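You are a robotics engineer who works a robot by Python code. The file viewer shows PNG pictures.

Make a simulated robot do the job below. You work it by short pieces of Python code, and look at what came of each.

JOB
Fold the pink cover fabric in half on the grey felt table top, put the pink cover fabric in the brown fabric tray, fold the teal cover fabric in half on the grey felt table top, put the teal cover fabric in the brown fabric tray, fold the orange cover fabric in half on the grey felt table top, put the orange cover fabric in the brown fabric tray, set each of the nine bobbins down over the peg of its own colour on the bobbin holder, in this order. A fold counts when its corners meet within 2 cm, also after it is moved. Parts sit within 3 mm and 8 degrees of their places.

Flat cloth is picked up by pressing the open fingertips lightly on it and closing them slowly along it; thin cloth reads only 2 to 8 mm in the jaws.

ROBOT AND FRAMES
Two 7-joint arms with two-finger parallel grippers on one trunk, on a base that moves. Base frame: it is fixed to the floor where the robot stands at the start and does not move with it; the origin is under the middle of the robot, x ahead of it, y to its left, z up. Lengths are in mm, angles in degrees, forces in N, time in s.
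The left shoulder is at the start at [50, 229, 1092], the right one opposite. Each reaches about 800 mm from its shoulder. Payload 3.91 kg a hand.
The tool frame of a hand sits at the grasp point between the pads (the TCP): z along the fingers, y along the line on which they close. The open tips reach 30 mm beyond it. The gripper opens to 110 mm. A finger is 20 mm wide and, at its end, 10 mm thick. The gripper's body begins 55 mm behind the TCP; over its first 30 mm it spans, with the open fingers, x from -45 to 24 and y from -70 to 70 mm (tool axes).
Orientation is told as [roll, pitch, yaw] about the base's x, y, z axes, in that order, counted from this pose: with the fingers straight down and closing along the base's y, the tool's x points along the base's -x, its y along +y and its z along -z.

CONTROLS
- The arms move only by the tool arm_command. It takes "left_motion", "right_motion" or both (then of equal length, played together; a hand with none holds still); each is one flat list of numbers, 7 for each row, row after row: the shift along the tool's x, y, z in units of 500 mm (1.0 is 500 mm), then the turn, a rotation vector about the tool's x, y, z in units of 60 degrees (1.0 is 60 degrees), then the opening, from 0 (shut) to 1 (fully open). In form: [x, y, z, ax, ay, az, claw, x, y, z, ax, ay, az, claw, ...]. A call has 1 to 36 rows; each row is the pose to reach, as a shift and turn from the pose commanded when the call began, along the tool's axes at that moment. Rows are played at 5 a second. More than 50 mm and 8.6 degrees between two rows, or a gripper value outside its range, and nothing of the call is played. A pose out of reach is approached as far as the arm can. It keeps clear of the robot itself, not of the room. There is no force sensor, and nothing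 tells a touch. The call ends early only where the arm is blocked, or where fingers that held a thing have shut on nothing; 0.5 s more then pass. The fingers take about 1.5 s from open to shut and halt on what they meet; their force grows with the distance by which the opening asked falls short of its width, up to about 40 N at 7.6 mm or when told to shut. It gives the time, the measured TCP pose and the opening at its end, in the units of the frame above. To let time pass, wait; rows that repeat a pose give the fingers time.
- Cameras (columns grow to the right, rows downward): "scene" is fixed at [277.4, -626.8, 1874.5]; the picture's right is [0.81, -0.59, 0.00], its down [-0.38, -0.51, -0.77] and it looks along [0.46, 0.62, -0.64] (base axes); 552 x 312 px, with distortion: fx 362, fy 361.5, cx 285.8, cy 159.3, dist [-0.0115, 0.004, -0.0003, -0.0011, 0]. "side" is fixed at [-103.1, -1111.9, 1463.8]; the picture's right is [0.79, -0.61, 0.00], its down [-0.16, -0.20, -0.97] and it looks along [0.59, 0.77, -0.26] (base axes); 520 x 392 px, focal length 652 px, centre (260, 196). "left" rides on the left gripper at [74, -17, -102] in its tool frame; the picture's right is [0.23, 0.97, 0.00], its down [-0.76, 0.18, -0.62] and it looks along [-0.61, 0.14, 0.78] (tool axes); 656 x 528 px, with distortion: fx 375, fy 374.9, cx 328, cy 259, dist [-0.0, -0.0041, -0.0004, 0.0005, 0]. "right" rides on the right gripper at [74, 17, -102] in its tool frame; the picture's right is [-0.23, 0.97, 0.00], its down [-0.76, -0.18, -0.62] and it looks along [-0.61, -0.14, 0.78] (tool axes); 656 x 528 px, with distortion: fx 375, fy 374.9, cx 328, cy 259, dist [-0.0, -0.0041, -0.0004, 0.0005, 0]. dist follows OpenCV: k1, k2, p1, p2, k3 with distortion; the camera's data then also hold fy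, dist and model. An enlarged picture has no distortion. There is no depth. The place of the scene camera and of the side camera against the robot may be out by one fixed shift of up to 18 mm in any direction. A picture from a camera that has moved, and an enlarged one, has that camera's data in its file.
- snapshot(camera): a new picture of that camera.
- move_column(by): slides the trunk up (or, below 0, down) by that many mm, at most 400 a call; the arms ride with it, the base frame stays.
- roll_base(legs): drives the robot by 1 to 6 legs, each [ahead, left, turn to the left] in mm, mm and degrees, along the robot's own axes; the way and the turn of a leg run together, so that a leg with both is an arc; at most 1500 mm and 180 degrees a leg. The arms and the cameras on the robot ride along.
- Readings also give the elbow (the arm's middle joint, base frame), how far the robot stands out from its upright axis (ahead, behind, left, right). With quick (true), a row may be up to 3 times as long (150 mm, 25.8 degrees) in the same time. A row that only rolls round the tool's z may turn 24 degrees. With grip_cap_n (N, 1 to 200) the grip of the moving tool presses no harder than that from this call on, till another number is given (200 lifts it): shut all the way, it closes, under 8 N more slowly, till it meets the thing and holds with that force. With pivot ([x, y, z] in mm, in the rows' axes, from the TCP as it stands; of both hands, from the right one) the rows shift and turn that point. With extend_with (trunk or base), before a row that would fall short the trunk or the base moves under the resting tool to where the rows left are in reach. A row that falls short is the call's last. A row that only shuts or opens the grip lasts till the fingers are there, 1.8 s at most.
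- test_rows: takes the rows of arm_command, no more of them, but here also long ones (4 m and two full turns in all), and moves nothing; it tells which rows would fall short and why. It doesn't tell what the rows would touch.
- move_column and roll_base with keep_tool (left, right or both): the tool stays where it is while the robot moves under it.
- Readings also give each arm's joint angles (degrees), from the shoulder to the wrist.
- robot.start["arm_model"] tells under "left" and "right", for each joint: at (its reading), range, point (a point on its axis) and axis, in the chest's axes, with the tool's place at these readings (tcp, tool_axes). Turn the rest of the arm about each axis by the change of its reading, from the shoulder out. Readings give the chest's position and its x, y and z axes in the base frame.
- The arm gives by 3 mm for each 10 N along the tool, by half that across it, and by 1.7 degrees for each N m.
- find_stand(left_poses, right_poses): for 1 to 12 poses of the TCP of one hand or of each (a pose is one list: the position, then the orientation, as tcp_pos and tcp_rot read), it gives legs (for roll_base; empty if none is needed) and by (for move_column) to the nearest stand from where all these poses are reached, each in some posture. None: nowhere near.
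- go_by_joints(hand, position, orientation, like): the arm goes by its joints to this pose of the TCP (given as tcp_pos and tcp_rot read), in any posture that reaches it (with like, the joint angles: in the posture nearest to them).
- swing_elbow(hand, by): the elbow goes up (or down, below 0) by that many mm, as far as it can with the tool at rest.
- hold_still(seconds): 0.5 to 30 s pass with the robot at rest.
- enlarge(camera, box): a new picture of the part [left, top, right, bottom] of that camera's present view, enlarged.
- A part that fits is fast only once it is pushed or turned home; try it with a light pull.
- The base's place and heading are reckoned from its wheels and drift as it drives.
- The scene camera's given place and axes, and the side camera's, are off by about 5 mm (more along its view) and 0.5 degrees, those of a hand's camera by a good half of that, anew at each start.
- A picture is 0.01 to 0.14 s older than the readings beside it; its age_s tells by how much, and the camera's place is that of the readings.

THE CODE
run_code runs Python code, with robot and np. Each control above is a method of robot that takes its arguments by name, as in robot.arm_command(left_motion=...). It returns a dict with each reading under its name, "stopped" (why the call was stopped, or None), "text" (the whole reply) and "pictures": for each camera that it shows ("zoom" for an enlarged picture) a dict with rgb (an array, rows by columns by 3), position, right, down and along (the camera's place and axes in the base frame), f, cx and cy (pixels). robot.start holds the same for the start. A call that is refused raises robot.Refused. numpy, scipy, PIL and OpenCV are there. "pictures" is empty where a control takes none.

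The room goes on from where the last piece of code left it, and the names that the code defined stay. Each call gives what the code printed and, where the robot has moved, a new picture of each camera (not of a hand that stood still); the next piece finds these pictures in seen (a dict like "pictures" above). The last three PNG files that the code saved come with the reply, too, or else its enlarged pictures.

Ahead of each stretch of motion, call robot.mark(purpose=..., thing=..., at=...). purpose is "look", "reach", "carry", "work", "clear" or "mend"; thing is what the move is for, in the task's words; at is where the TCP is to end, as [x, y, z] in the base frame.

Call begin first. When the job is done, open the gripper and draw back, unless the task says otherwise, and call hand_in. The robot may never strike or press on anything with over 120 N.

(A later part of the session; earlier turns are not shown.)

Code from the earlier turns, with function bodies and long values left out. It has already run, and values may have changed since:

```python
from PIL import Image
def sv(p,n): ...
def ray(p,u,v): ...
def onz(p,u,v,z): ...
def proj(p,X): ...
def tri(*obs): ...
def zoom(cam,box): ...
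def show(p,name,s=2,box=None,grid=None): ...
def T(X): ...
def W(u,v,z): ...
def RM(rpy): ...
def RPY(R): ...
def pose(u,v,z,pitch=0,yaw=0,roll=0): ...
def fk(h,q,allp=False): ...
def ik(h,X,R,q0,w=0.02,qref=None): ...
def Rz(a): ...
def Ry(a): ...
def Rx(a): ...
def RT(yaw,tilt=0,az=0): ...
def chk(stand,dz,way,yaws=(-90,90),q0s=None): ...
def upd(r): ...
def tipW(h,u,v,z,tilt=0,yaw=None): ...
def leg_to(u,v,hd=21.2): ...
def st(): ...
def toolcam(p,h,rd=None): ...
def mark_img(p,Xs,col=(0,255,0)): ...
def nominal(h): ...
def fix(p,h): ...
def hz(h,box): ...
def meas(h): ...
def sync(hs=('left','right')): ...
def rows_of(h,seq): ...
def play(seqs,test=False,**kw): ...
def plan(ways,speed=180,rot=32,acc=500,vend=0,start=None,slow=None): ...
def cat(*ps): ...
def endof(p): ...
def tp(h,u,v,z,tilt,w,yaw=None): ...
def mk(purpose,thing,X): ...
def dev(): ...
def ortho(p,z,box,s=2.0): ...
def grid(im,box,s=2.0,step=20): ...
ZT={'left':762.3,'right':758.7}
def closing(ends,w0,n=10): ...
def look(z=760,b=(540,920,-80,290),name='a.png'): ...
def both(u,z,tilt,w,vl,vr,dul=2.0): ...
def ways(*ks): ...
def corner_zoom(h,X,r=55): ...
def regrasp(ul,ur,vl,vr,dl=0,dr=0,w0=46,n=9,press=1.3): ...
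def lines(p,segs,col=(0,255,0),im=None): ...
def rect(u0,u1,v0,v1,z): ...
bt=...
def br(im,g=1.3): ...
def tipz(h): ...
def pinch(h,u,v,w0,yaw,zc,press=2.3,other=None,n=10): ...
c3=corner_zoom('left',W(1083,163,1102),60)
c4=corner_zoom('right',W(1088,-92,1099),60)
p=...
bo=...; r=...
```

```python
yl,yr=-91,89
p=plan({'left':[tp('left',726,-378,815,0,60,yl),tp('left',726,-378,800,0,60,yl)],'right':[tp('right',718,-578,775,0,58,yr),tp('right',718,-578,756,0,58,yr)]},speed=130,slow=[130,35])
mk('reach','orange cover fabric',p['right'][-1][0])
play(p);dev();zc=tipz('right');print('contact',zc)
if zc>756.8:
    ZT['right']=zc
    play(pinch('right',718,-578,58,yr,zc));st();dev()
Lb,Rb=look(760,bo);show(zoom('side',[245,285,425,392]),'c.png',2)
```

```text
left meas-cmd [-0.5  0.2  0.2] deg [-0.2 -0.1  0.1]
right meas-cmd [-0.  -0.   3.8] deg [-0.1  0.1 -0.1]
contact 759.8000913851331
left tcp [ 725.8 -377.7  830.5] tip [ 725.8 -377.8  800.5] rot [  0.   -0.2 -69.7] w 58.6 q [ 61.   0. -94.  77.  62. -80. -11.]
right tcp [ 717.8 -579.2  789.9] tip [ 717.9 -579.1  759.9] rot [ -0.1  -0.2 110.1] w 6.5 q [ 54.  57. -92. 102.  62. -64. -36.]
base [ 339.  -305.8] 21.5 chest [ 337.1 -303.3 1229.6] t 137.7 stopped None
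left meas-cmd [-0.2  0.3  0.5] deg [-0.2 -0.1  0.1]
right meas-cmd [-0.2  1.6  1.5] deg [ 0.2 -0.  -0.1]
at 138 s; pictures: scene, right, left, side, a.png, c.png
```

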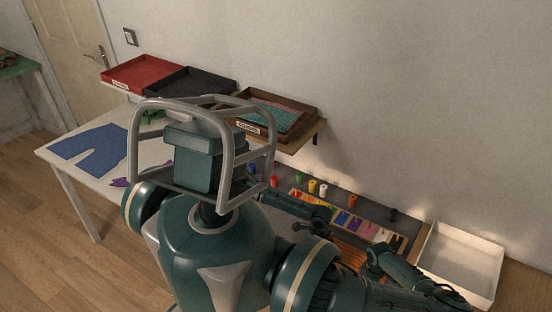

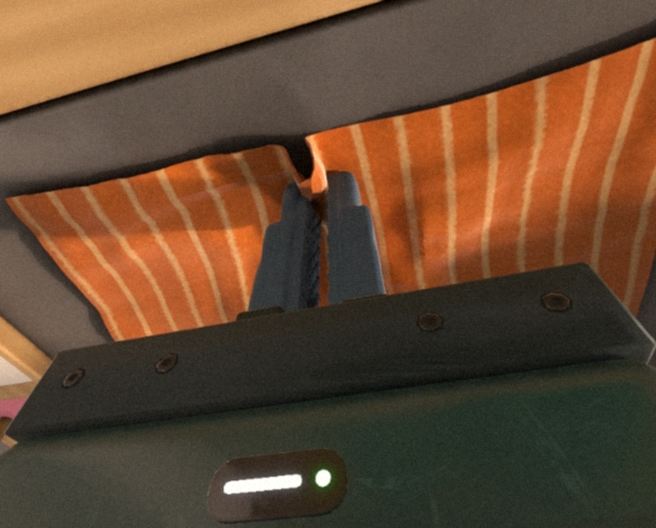

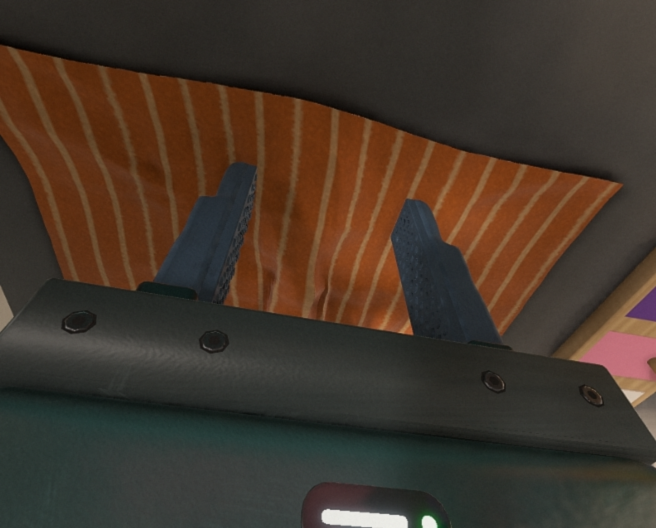

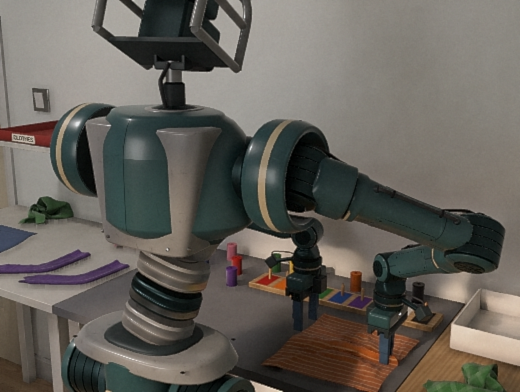

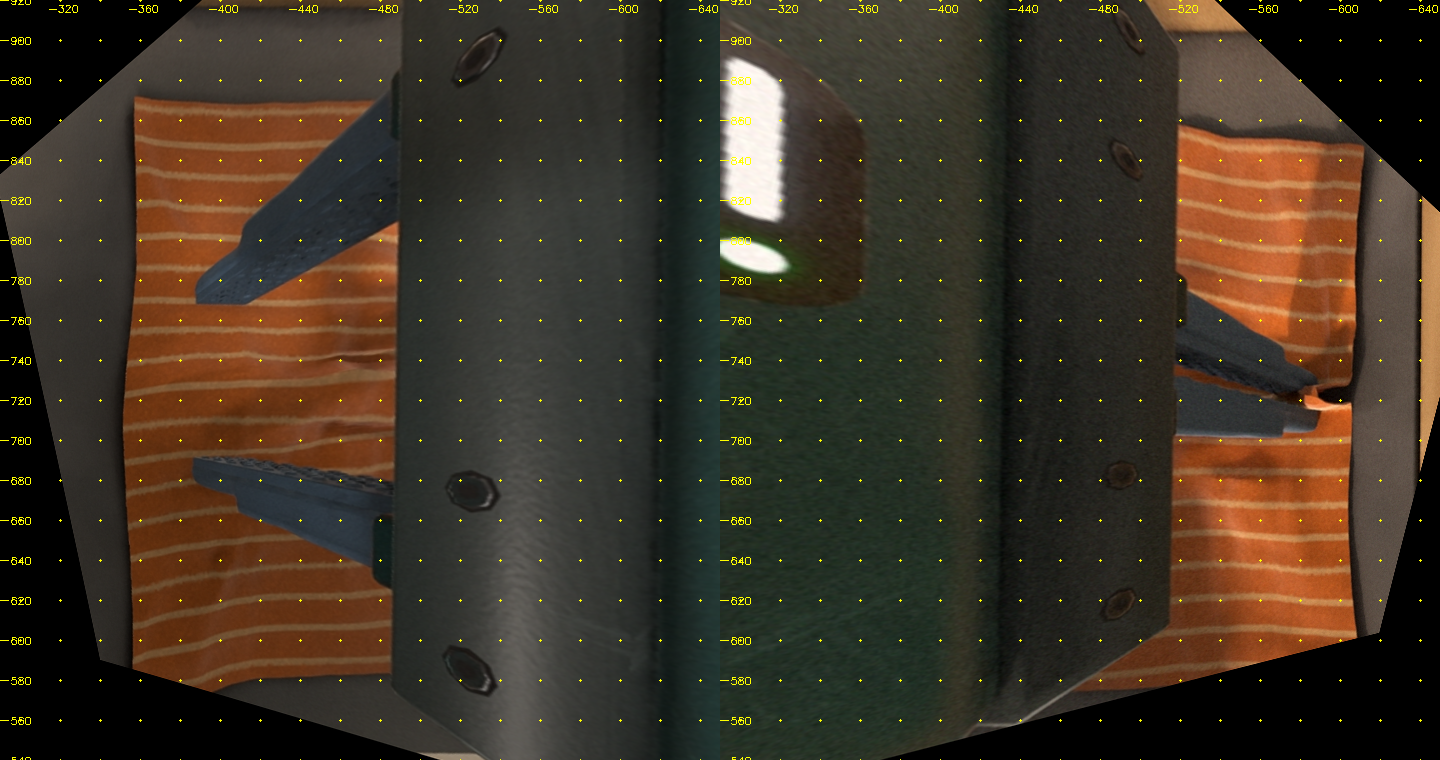

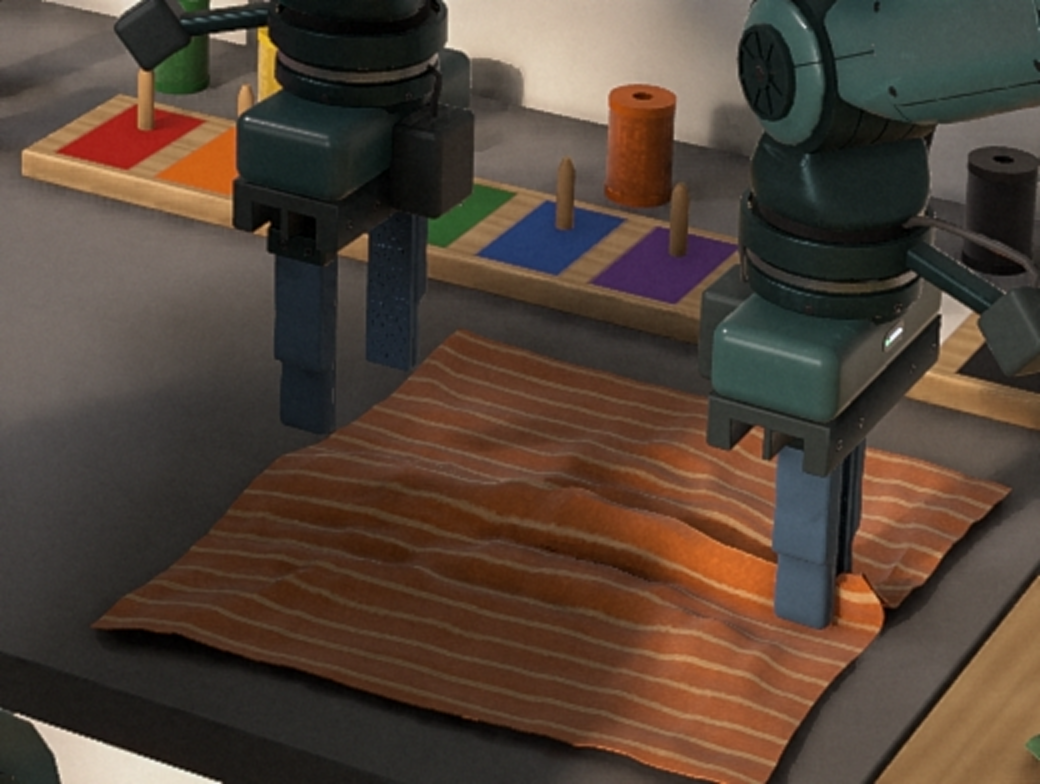

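```python
p=plan({'left':[tp('left',728,-380,775,0,60,yl),tp('left',728,-380,758.5,0,60,yl)],'right':[tp('right',718,-580,771,0,0,yr),tp('right',718,-580,774,0,0,yr)]},speed=70,slow=[70,35])
mk('reach','orange cover fabric',p['left'][-1][0])
play(p);dev();zc=tipz('left');print('contact',zc)
if zc>759.3:
    ZT['left']=zc
    play(pinch('left',728,-380,60,yl,zc));st();dev()
Lb,Rb=look(760,bo);show(zoom('side',[245,285,425,392]),'c.png',2)
```

```text
left meas-cmd [-0.1  0.2  2.9] deg [ 0.  -0.1  0.2]
right meas-cmd [0.4 0.4 0.2] deg [ 0.2  0.1 -0.1]
contact 761.4000456926013
left tcp [ 728.  -378.6  791.6] tip [ 728.1 -378.7  761.6] rot [  0.2  -0.3 -69.9] w 1.9 q [ 58.  -1. -95.  71.  60. -76. -14.]
right tcp [ 718.2 -579.6  804.2] tip [ 718.2 -579.5  774.2] rot [  0.   -0.2 110.1] w 1.9 q [ 56.  58. -91. 104.  63. -66. -36.]
base [ 339.  -305.8] 21.5 chest [ 337.1 -303.6 1229.5] t 143.5 stopped None
left meas-cmd [-0.  -1.3  1.6] deg [-0.2 -0.3 -0.1]
right meas-cmd [0.2 0.4 0.2] deg [ 0.2  0.1 -0.1]
at 144 s; pictures: scene, right, left, side, a.png, c.png
```

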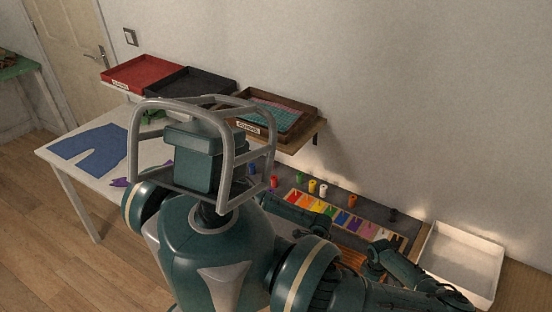

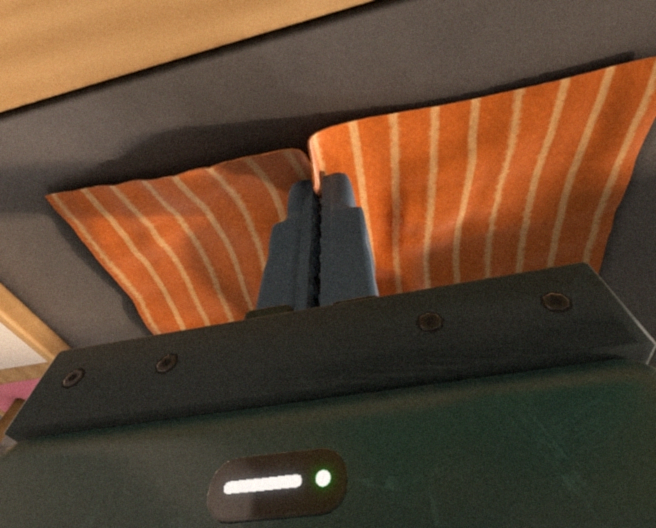

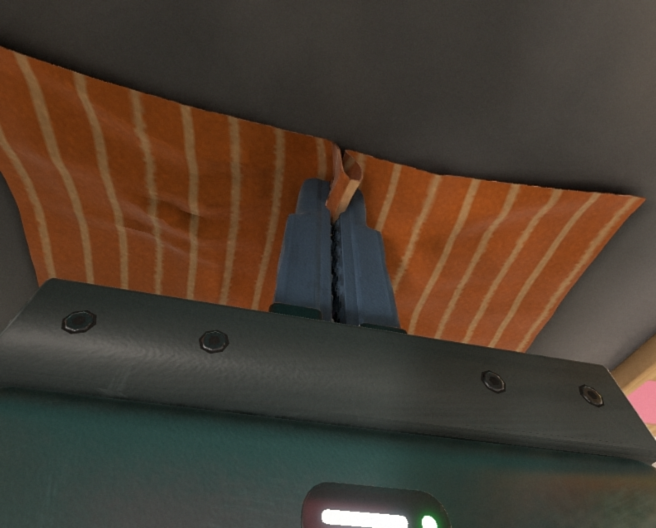

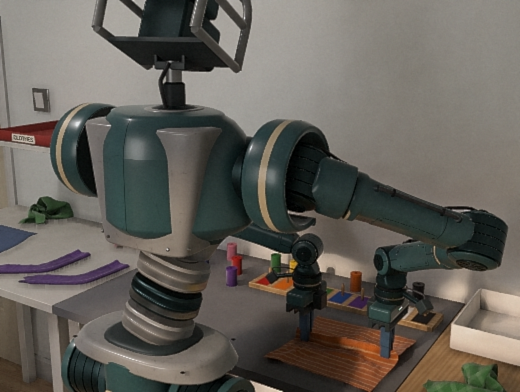

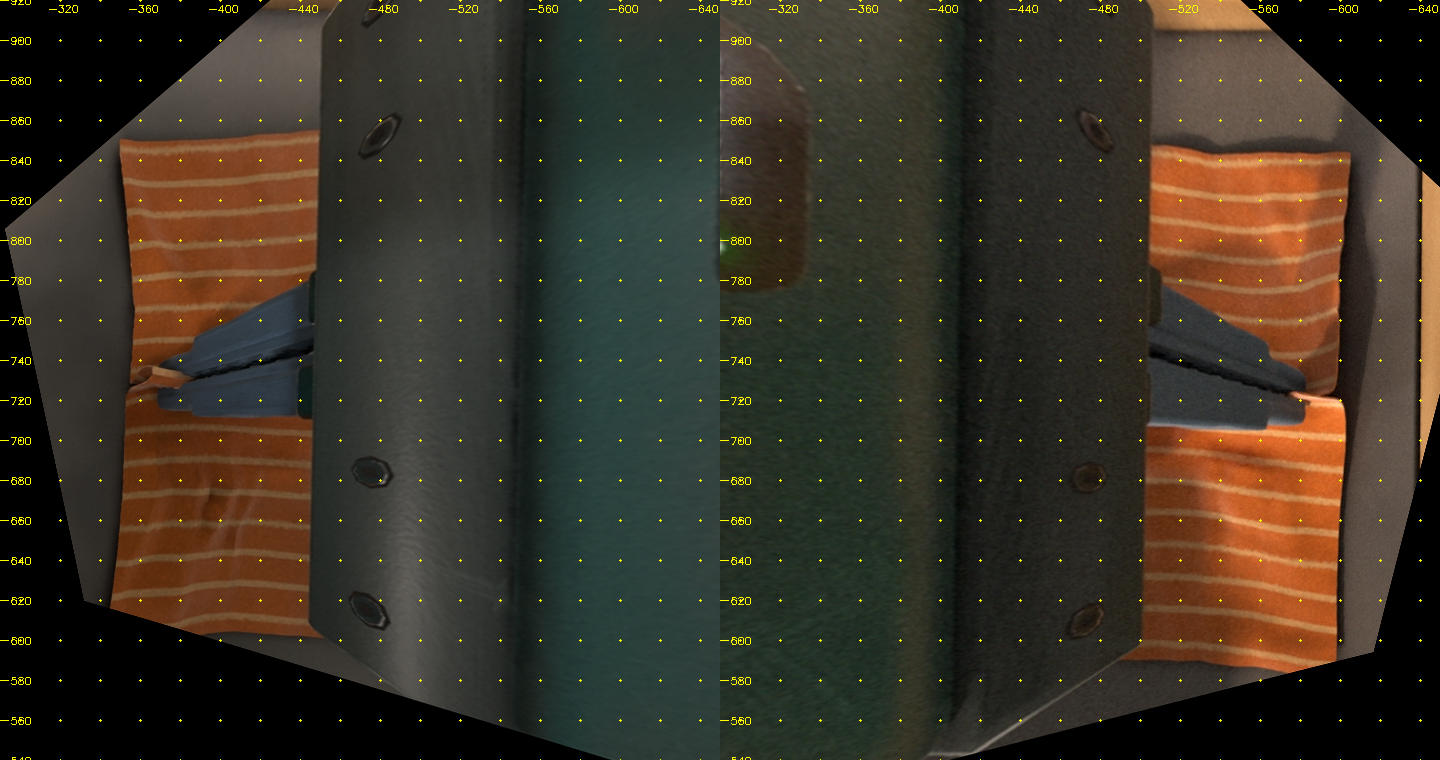

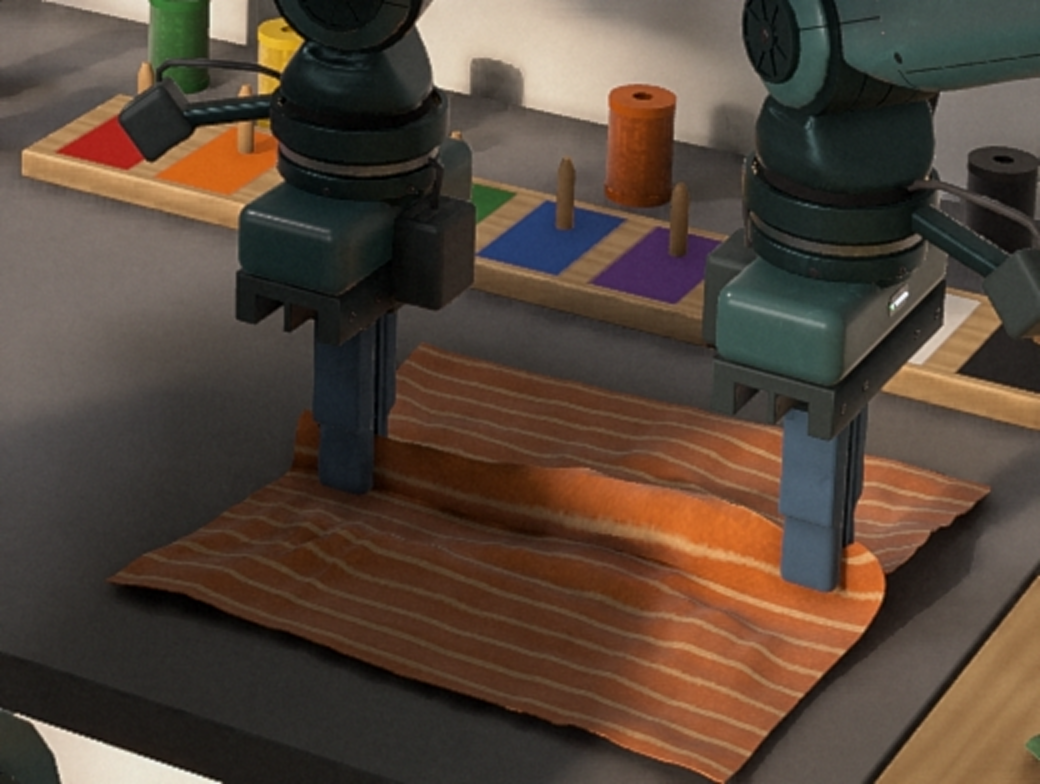

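```python
vl,vr=-318,-520
k0={'left':tp('left',728,-377.5,800,0,0,yl),'right':tp('right',719,-579.5,800,0,0,yr)}
p=plan(ways(k0,both(738,875,10,0,-368,-570,4),both(790,918,24,0,-326,-528,3),both(812,917,28,0,vl,vr,3)),speed=125)
p2=plan(ways(both(797,896,28,0,vl,vr,3),both(765,874,27,0,vl,vr,3),both(710,821,20,0,vl,vr,3),both(668,781,7,0,vl,vr,3),both(655,768,0,0,vl,vr,3)),speed=90,start=endof(p))
p=cat(p,p2);print(len(p['left']))
r=play(p,test=True)
if 'every row' in r['text']:
    mk('work','orange cover fabric',p['left'][-1][0])
    play(p);st();dev()
    bo=(540,920,-600,-240)
    Lb,Rb=look(760,bo);show(zoom('side',[215,285,395,392]),'c.png',2)
```

```text
23
every row is in reach
left tcp [ 657.4 -318.3  799.7] tip [ 657.3 -318.5  769.7] rot [ -0.2  -0.4 -68.7] w 1.9 q [  57.   12. -100.   96.   56.  -78.    0.]
right tcp [ 652.8 -519.4  799.3] tip [ 652.9 -519.4  769.3] rot [ -0.1   0.  111. ] w 1.9 q [ 52.  55. -95. 116.  52. -69. -20.]
base [ 339.  -305.8] 21.5 chest [ 337.3 -303.5 1230.6] t 148.6 stopped None
left meas-cmd [-0.6 -0.3  0.3] deg [-0.4  0.   0.1]
right meas-cmd [0.8 0.6 1.5] deg [ 0.  -0.1 -0.2]
at 149 s; pictures: scene, right, left, side, a.png, c.png
```

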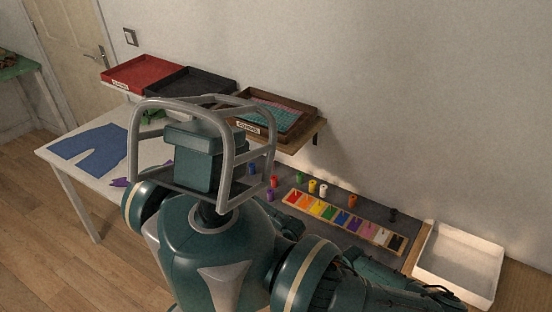

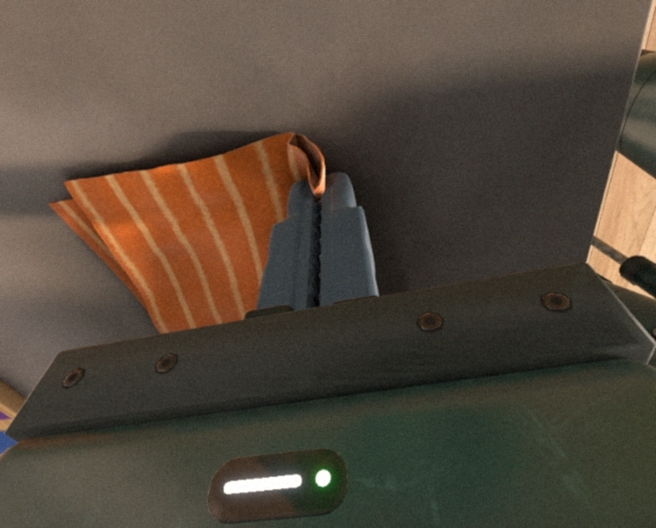

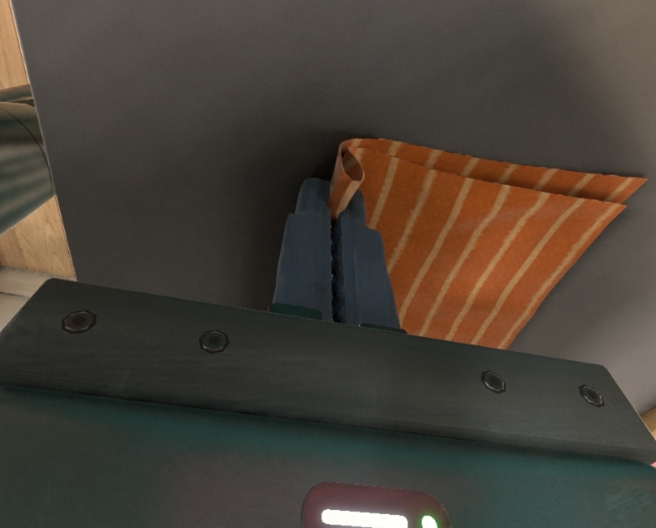

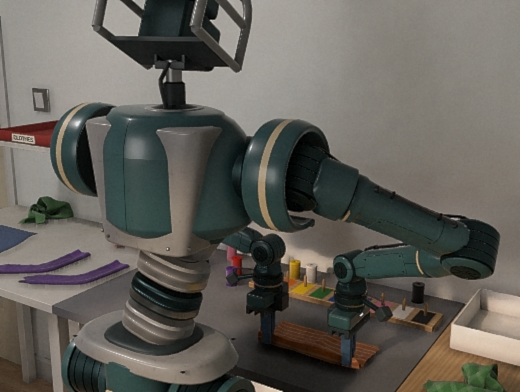

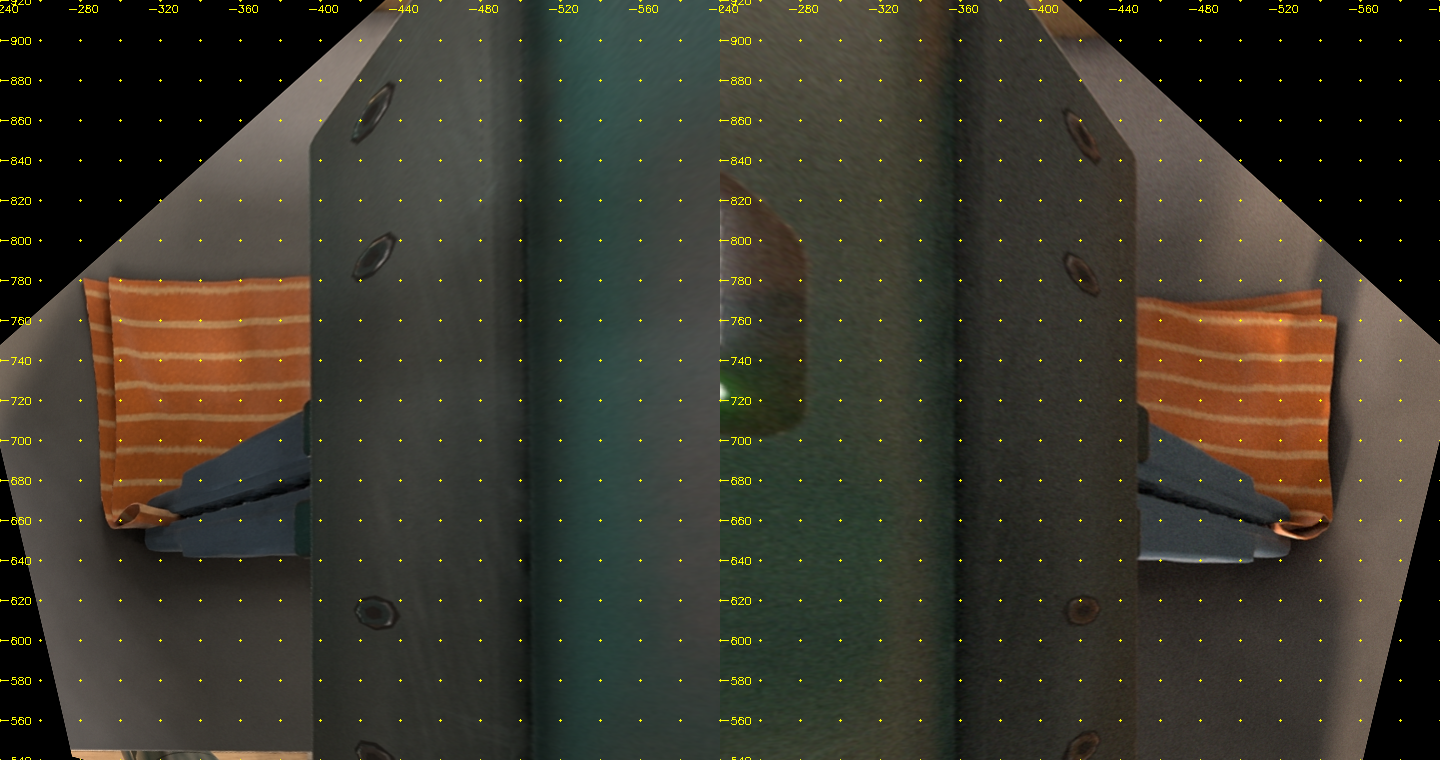

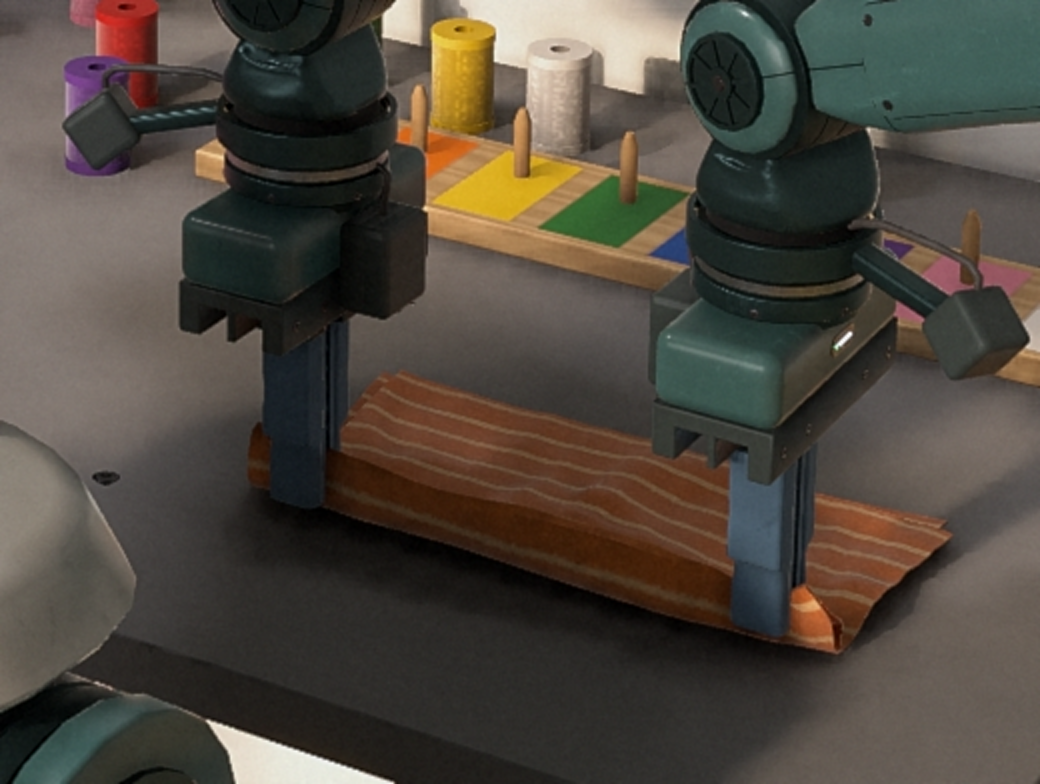

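```python
zl,zr=ZT['left']-0.4,ZT['right']-0.4
p=plan({'left':[tp('left',656,-319,774,0,35),tp('left',654,-321,778,0,80),tp('left',654,-322,zl+3,0,80),tp('left',654,-321.5,zl,0,80),tp('left',654,-315.5,zl,0,80)],
        'right':[tp('right',651,-519,773,0,40),tp('right',648,-519,777,0,96),tp('right',648,-519,zr+3,0,96),tp('right',648.5,-519,zr,0,96),tp('right',662,-513,zr,0,96)]},speed=50,slow=[50,50,45,22,22])
r=play(p,test=True)
if 'every row' in r['text']:
    mk('work','orange cover fabric',p['right'][-1][0])
    play(p);st();dev()
    Lb,Rb=look(760,bo);show(zoom('side',[215,285,395,392]),'c.png',2)
```

```text
every row is in reach
left tcp [ 653.5 -316.2  791.6] tip [ 653.7 -316.3  761.6] rot [  0.4  -0.1 -68.8] w 79.1 q [  56.   12. -101.   96.   54.  -78.    1.]
right tcp [ 662.5 -513.1  790.1] tip [ 662.5 -513.1  760.1] rot [ -0.1   0.  111. ] w 95.0 q [ 53.  52. -97. 113.  53. -68. -20.]
base [ 339.  -305.8] 21.5 chest [ 337.1 -303.6 1229.2] t 151.7 stopped None
left meas-cmd [-0.5 -0.7  0.6] deg [ 0.1 -0.4  0. ]
right meas-cmd [ 0.5 -0.1  0.7] deg [ 0.  -0.1 -0.2]
at 152 s; pictures: scene, right, left, side, a.png, c.png
```

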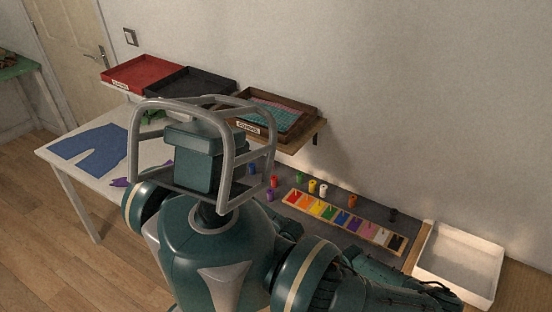

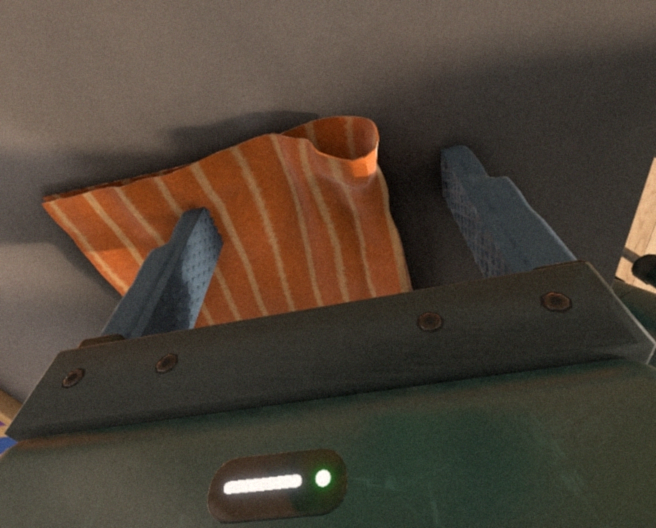

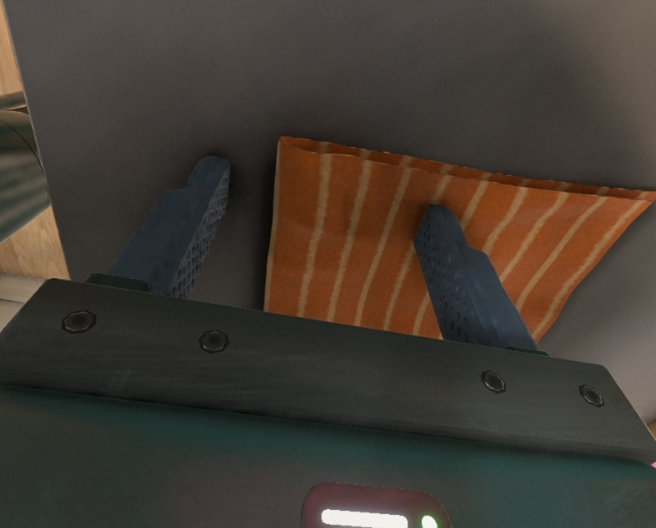

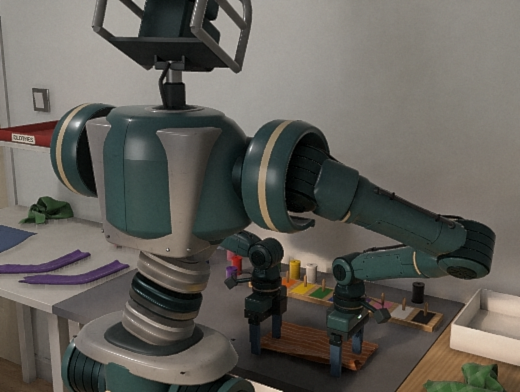

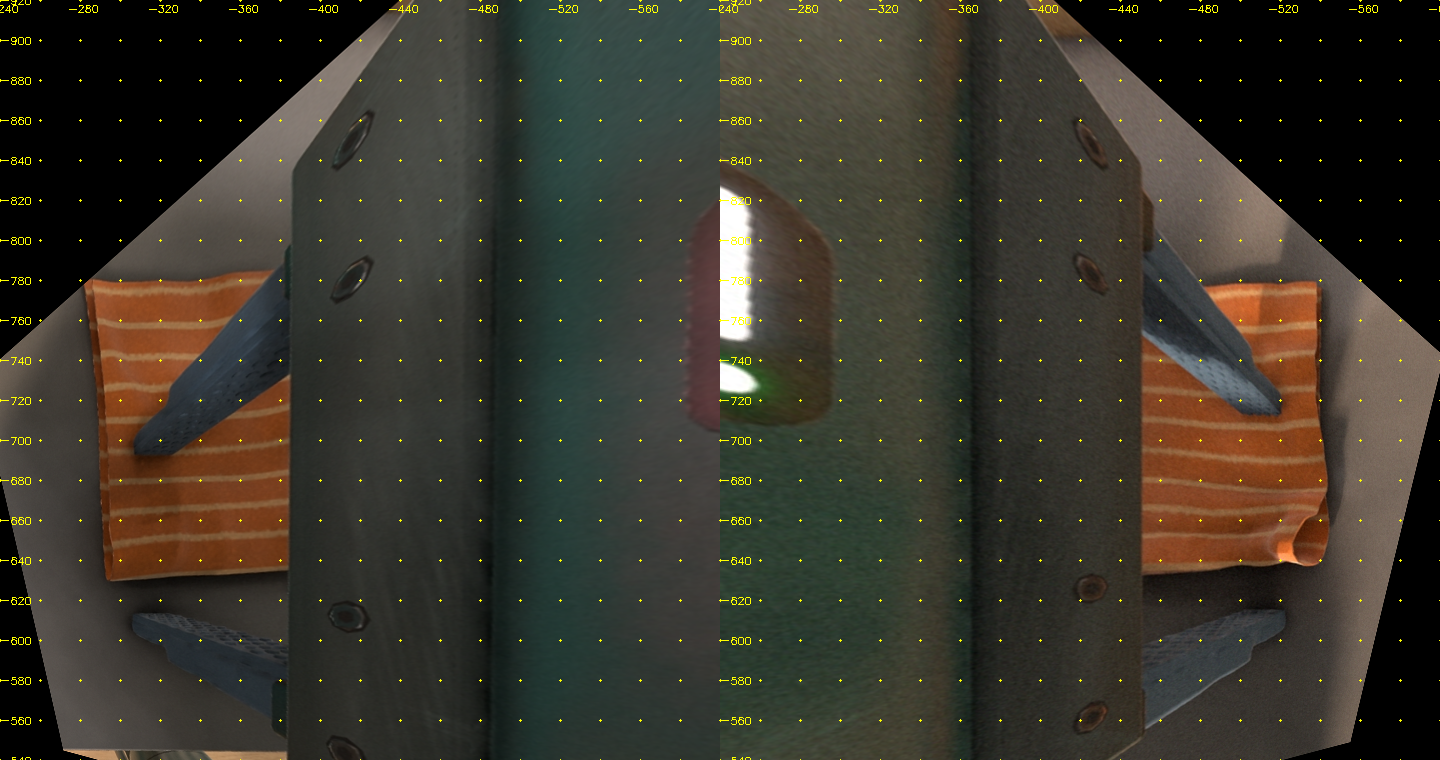

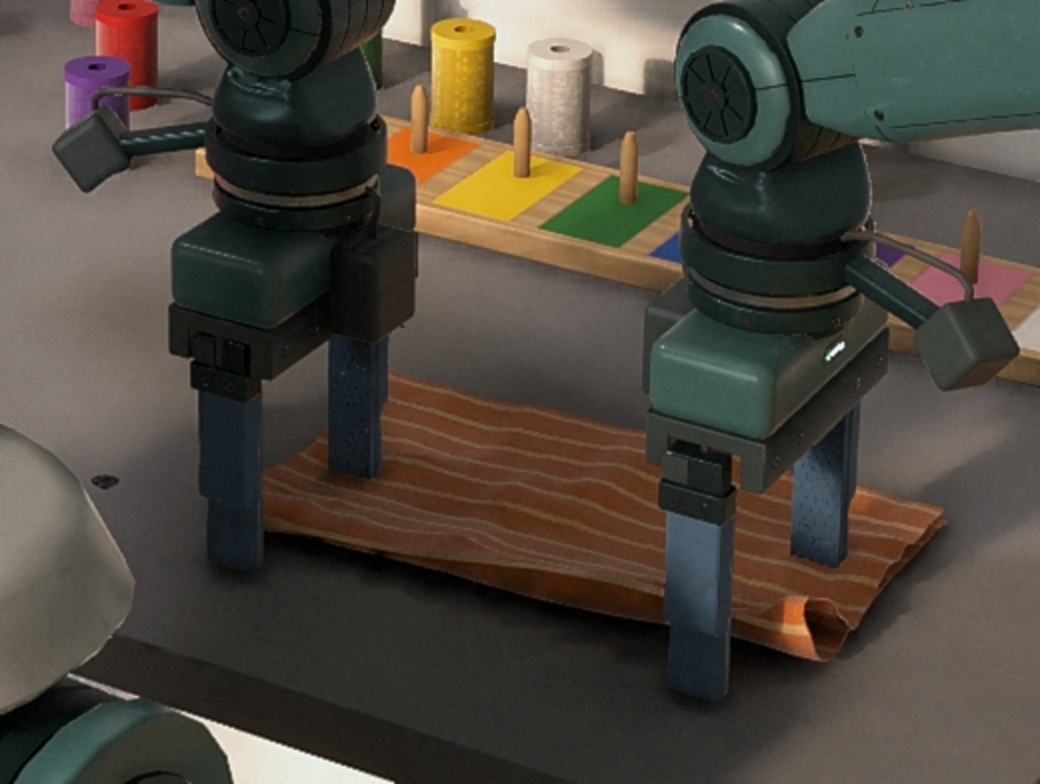

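```python
p=plan({'left':[tp('left',653,-315.5,785,0,78),tp('left',638,-316,808,0,50)],'right':[tp('right',661,-513,790,0,90),tp('right',642,-513,808,0,52)]},speed=80)
mk('clear','orange cover fabric',p['right'][-1][0])
play(p);st();dev()
Lb,Rb=look(760,bo);show(zoom('side',[215,285,395,392]),'c.png',2)
c1=corner_zoom('left',W(780,-284,762),55);c2=corner_zoom('right',W(778,-539,760),55)
Image.fromarray(br(np.hstack([c1['rgb'],c2['rgb']]))).save('b.png')
```

```text
left tcp [ 638.1 -315.7  837.7] tip [ 638.1 -315.9  807.7] rot [ -0.1  -0.3 -68.7] w 49.7 q [ 60.  14. -99. 105.  57. -83.   5.]
right tcp [ 642.3 -513.4  838.3] tip [ 642.5 -513.4  808.3] rot [ -0.3  -0.1 111. ] w 51.6 q [ 56.  57. -95. 124.  54. -73. -17.]
base [ 339.  -305.8] 21.5 chest [ 337.3 -303.4 1230.5] t 153.4 stopped None
left meas-cmd [ 0.1  0.3 -0.3] deg [-0.3 -0.   0.1]
right meas-cmd [ 0.3 -0.4  0.3] deg [ 0.2 -0.2 -0.2]
at 153 s; pictures: scene, right, left, side, a.png, c.png, b.png
```

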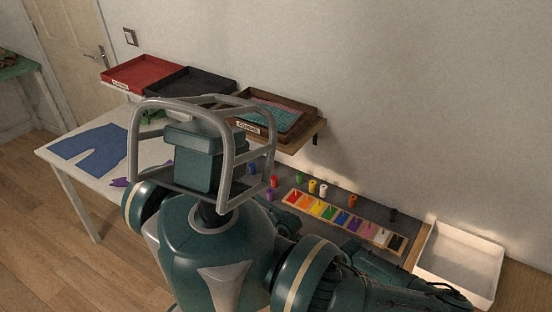

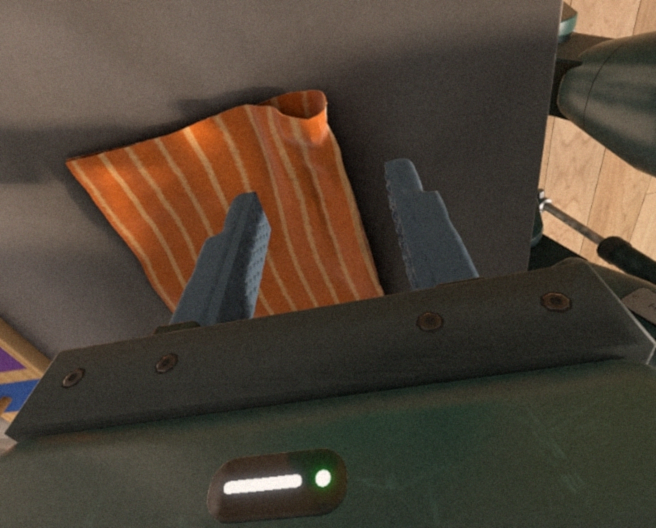

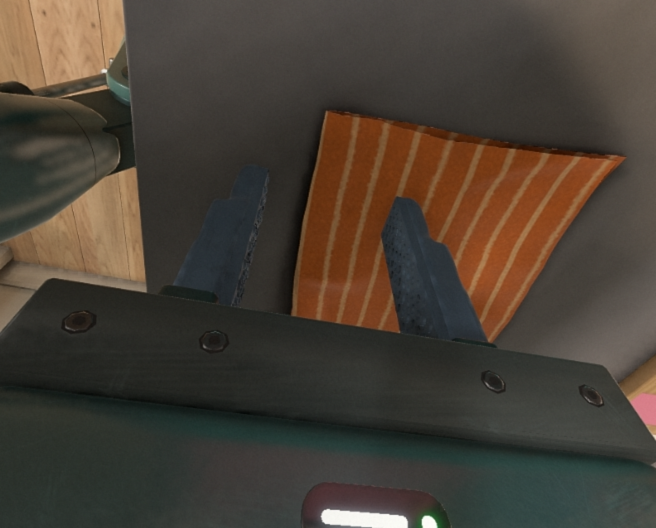

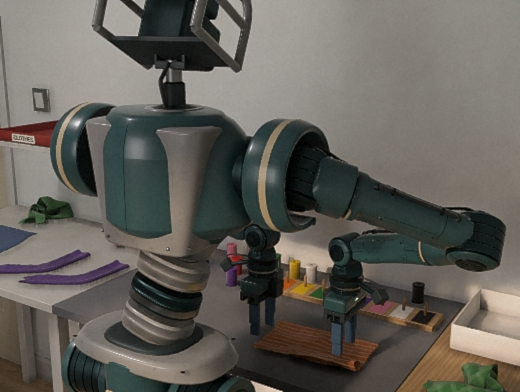

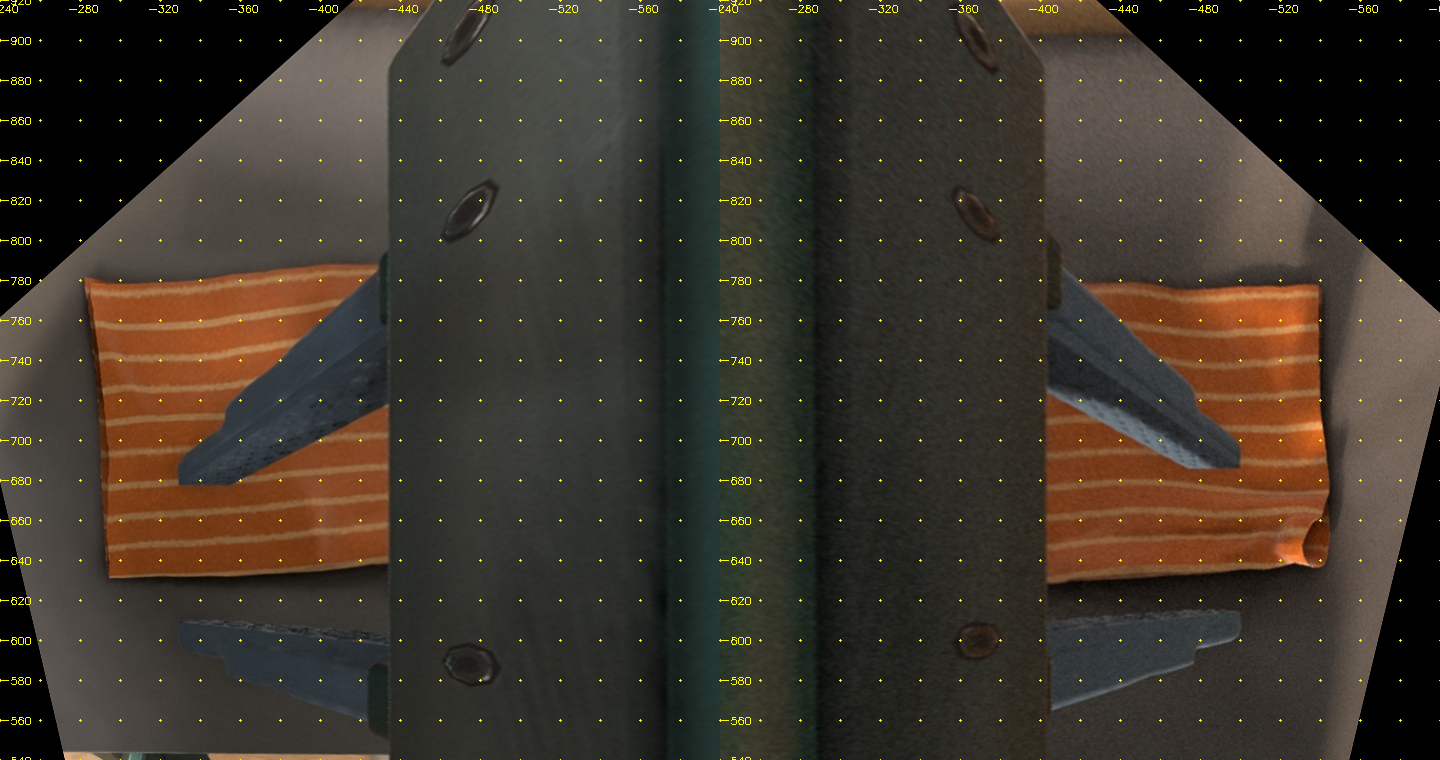

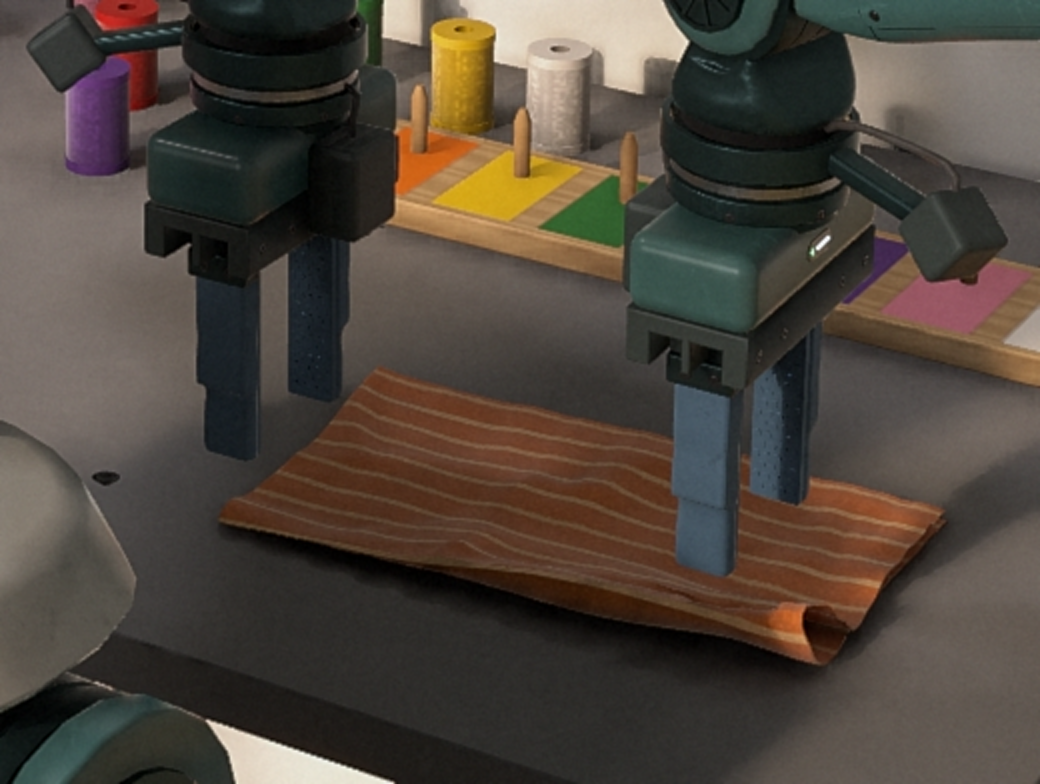

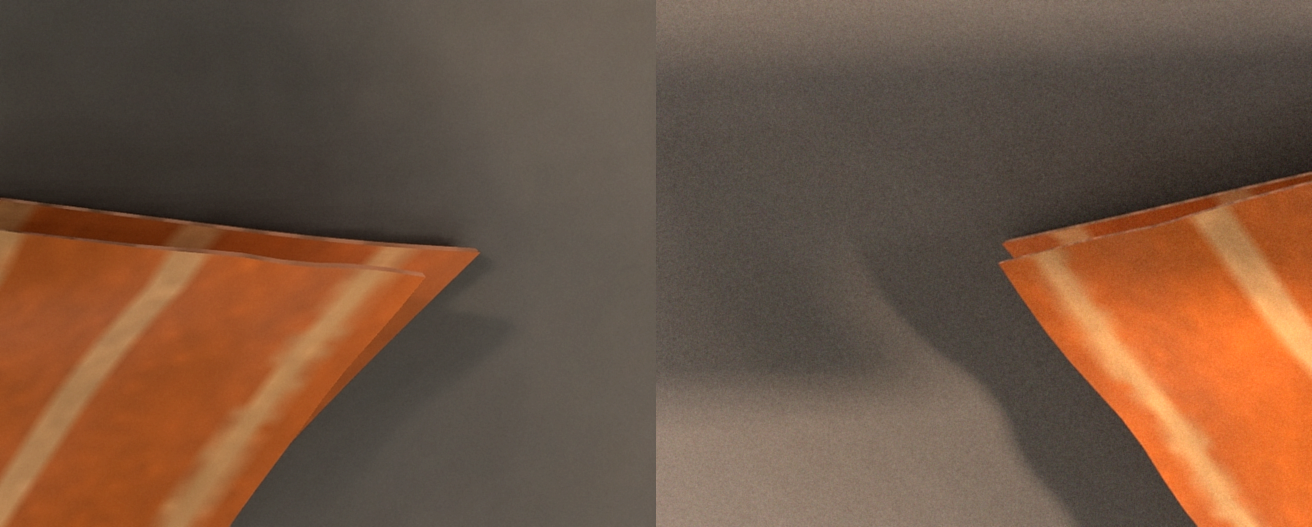

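```python
p=regrasp(657,659,-320,-512,dl=-1,dr=-3,press=2.0)
mk('reach','orange cover fabric',p['left'][-1][0])
play(p);st();dev()
Lb,Rb=look(760,bo);show(zoom('side',[215,285,395,392]),'c.png',2)
```

```text
left tcp [ 655.2 -321.4  792.3] tip [ 655.2 -321.6  762.3] rot [  0.   -0.4 -68.8] w 1.9 q [  56.   12. -100.   95.   55.  -77.    0.]
right tcp [ 659.4 -510.3  789.9] tip [ 659.3 -510.1  759.9] rot [  0.1  -0.4 111.3] w 7.0 q [ 52.  52. -96. 113.  52. -68. -20.]
base [ 339.  -305.7] 21.5 chest [ 336.8 -303.2 1230.4] t 156.7 stopped None
left meas-cmd [-1.8 -1.4  1.4] deg [-0.4 -0.1  0. ]
right meas-cmd [-1.6  1.7  0.6] deg [0.3 0.2 0.1]
at 157 s; pictures: scene, right, left, side, a.png, c.png
```

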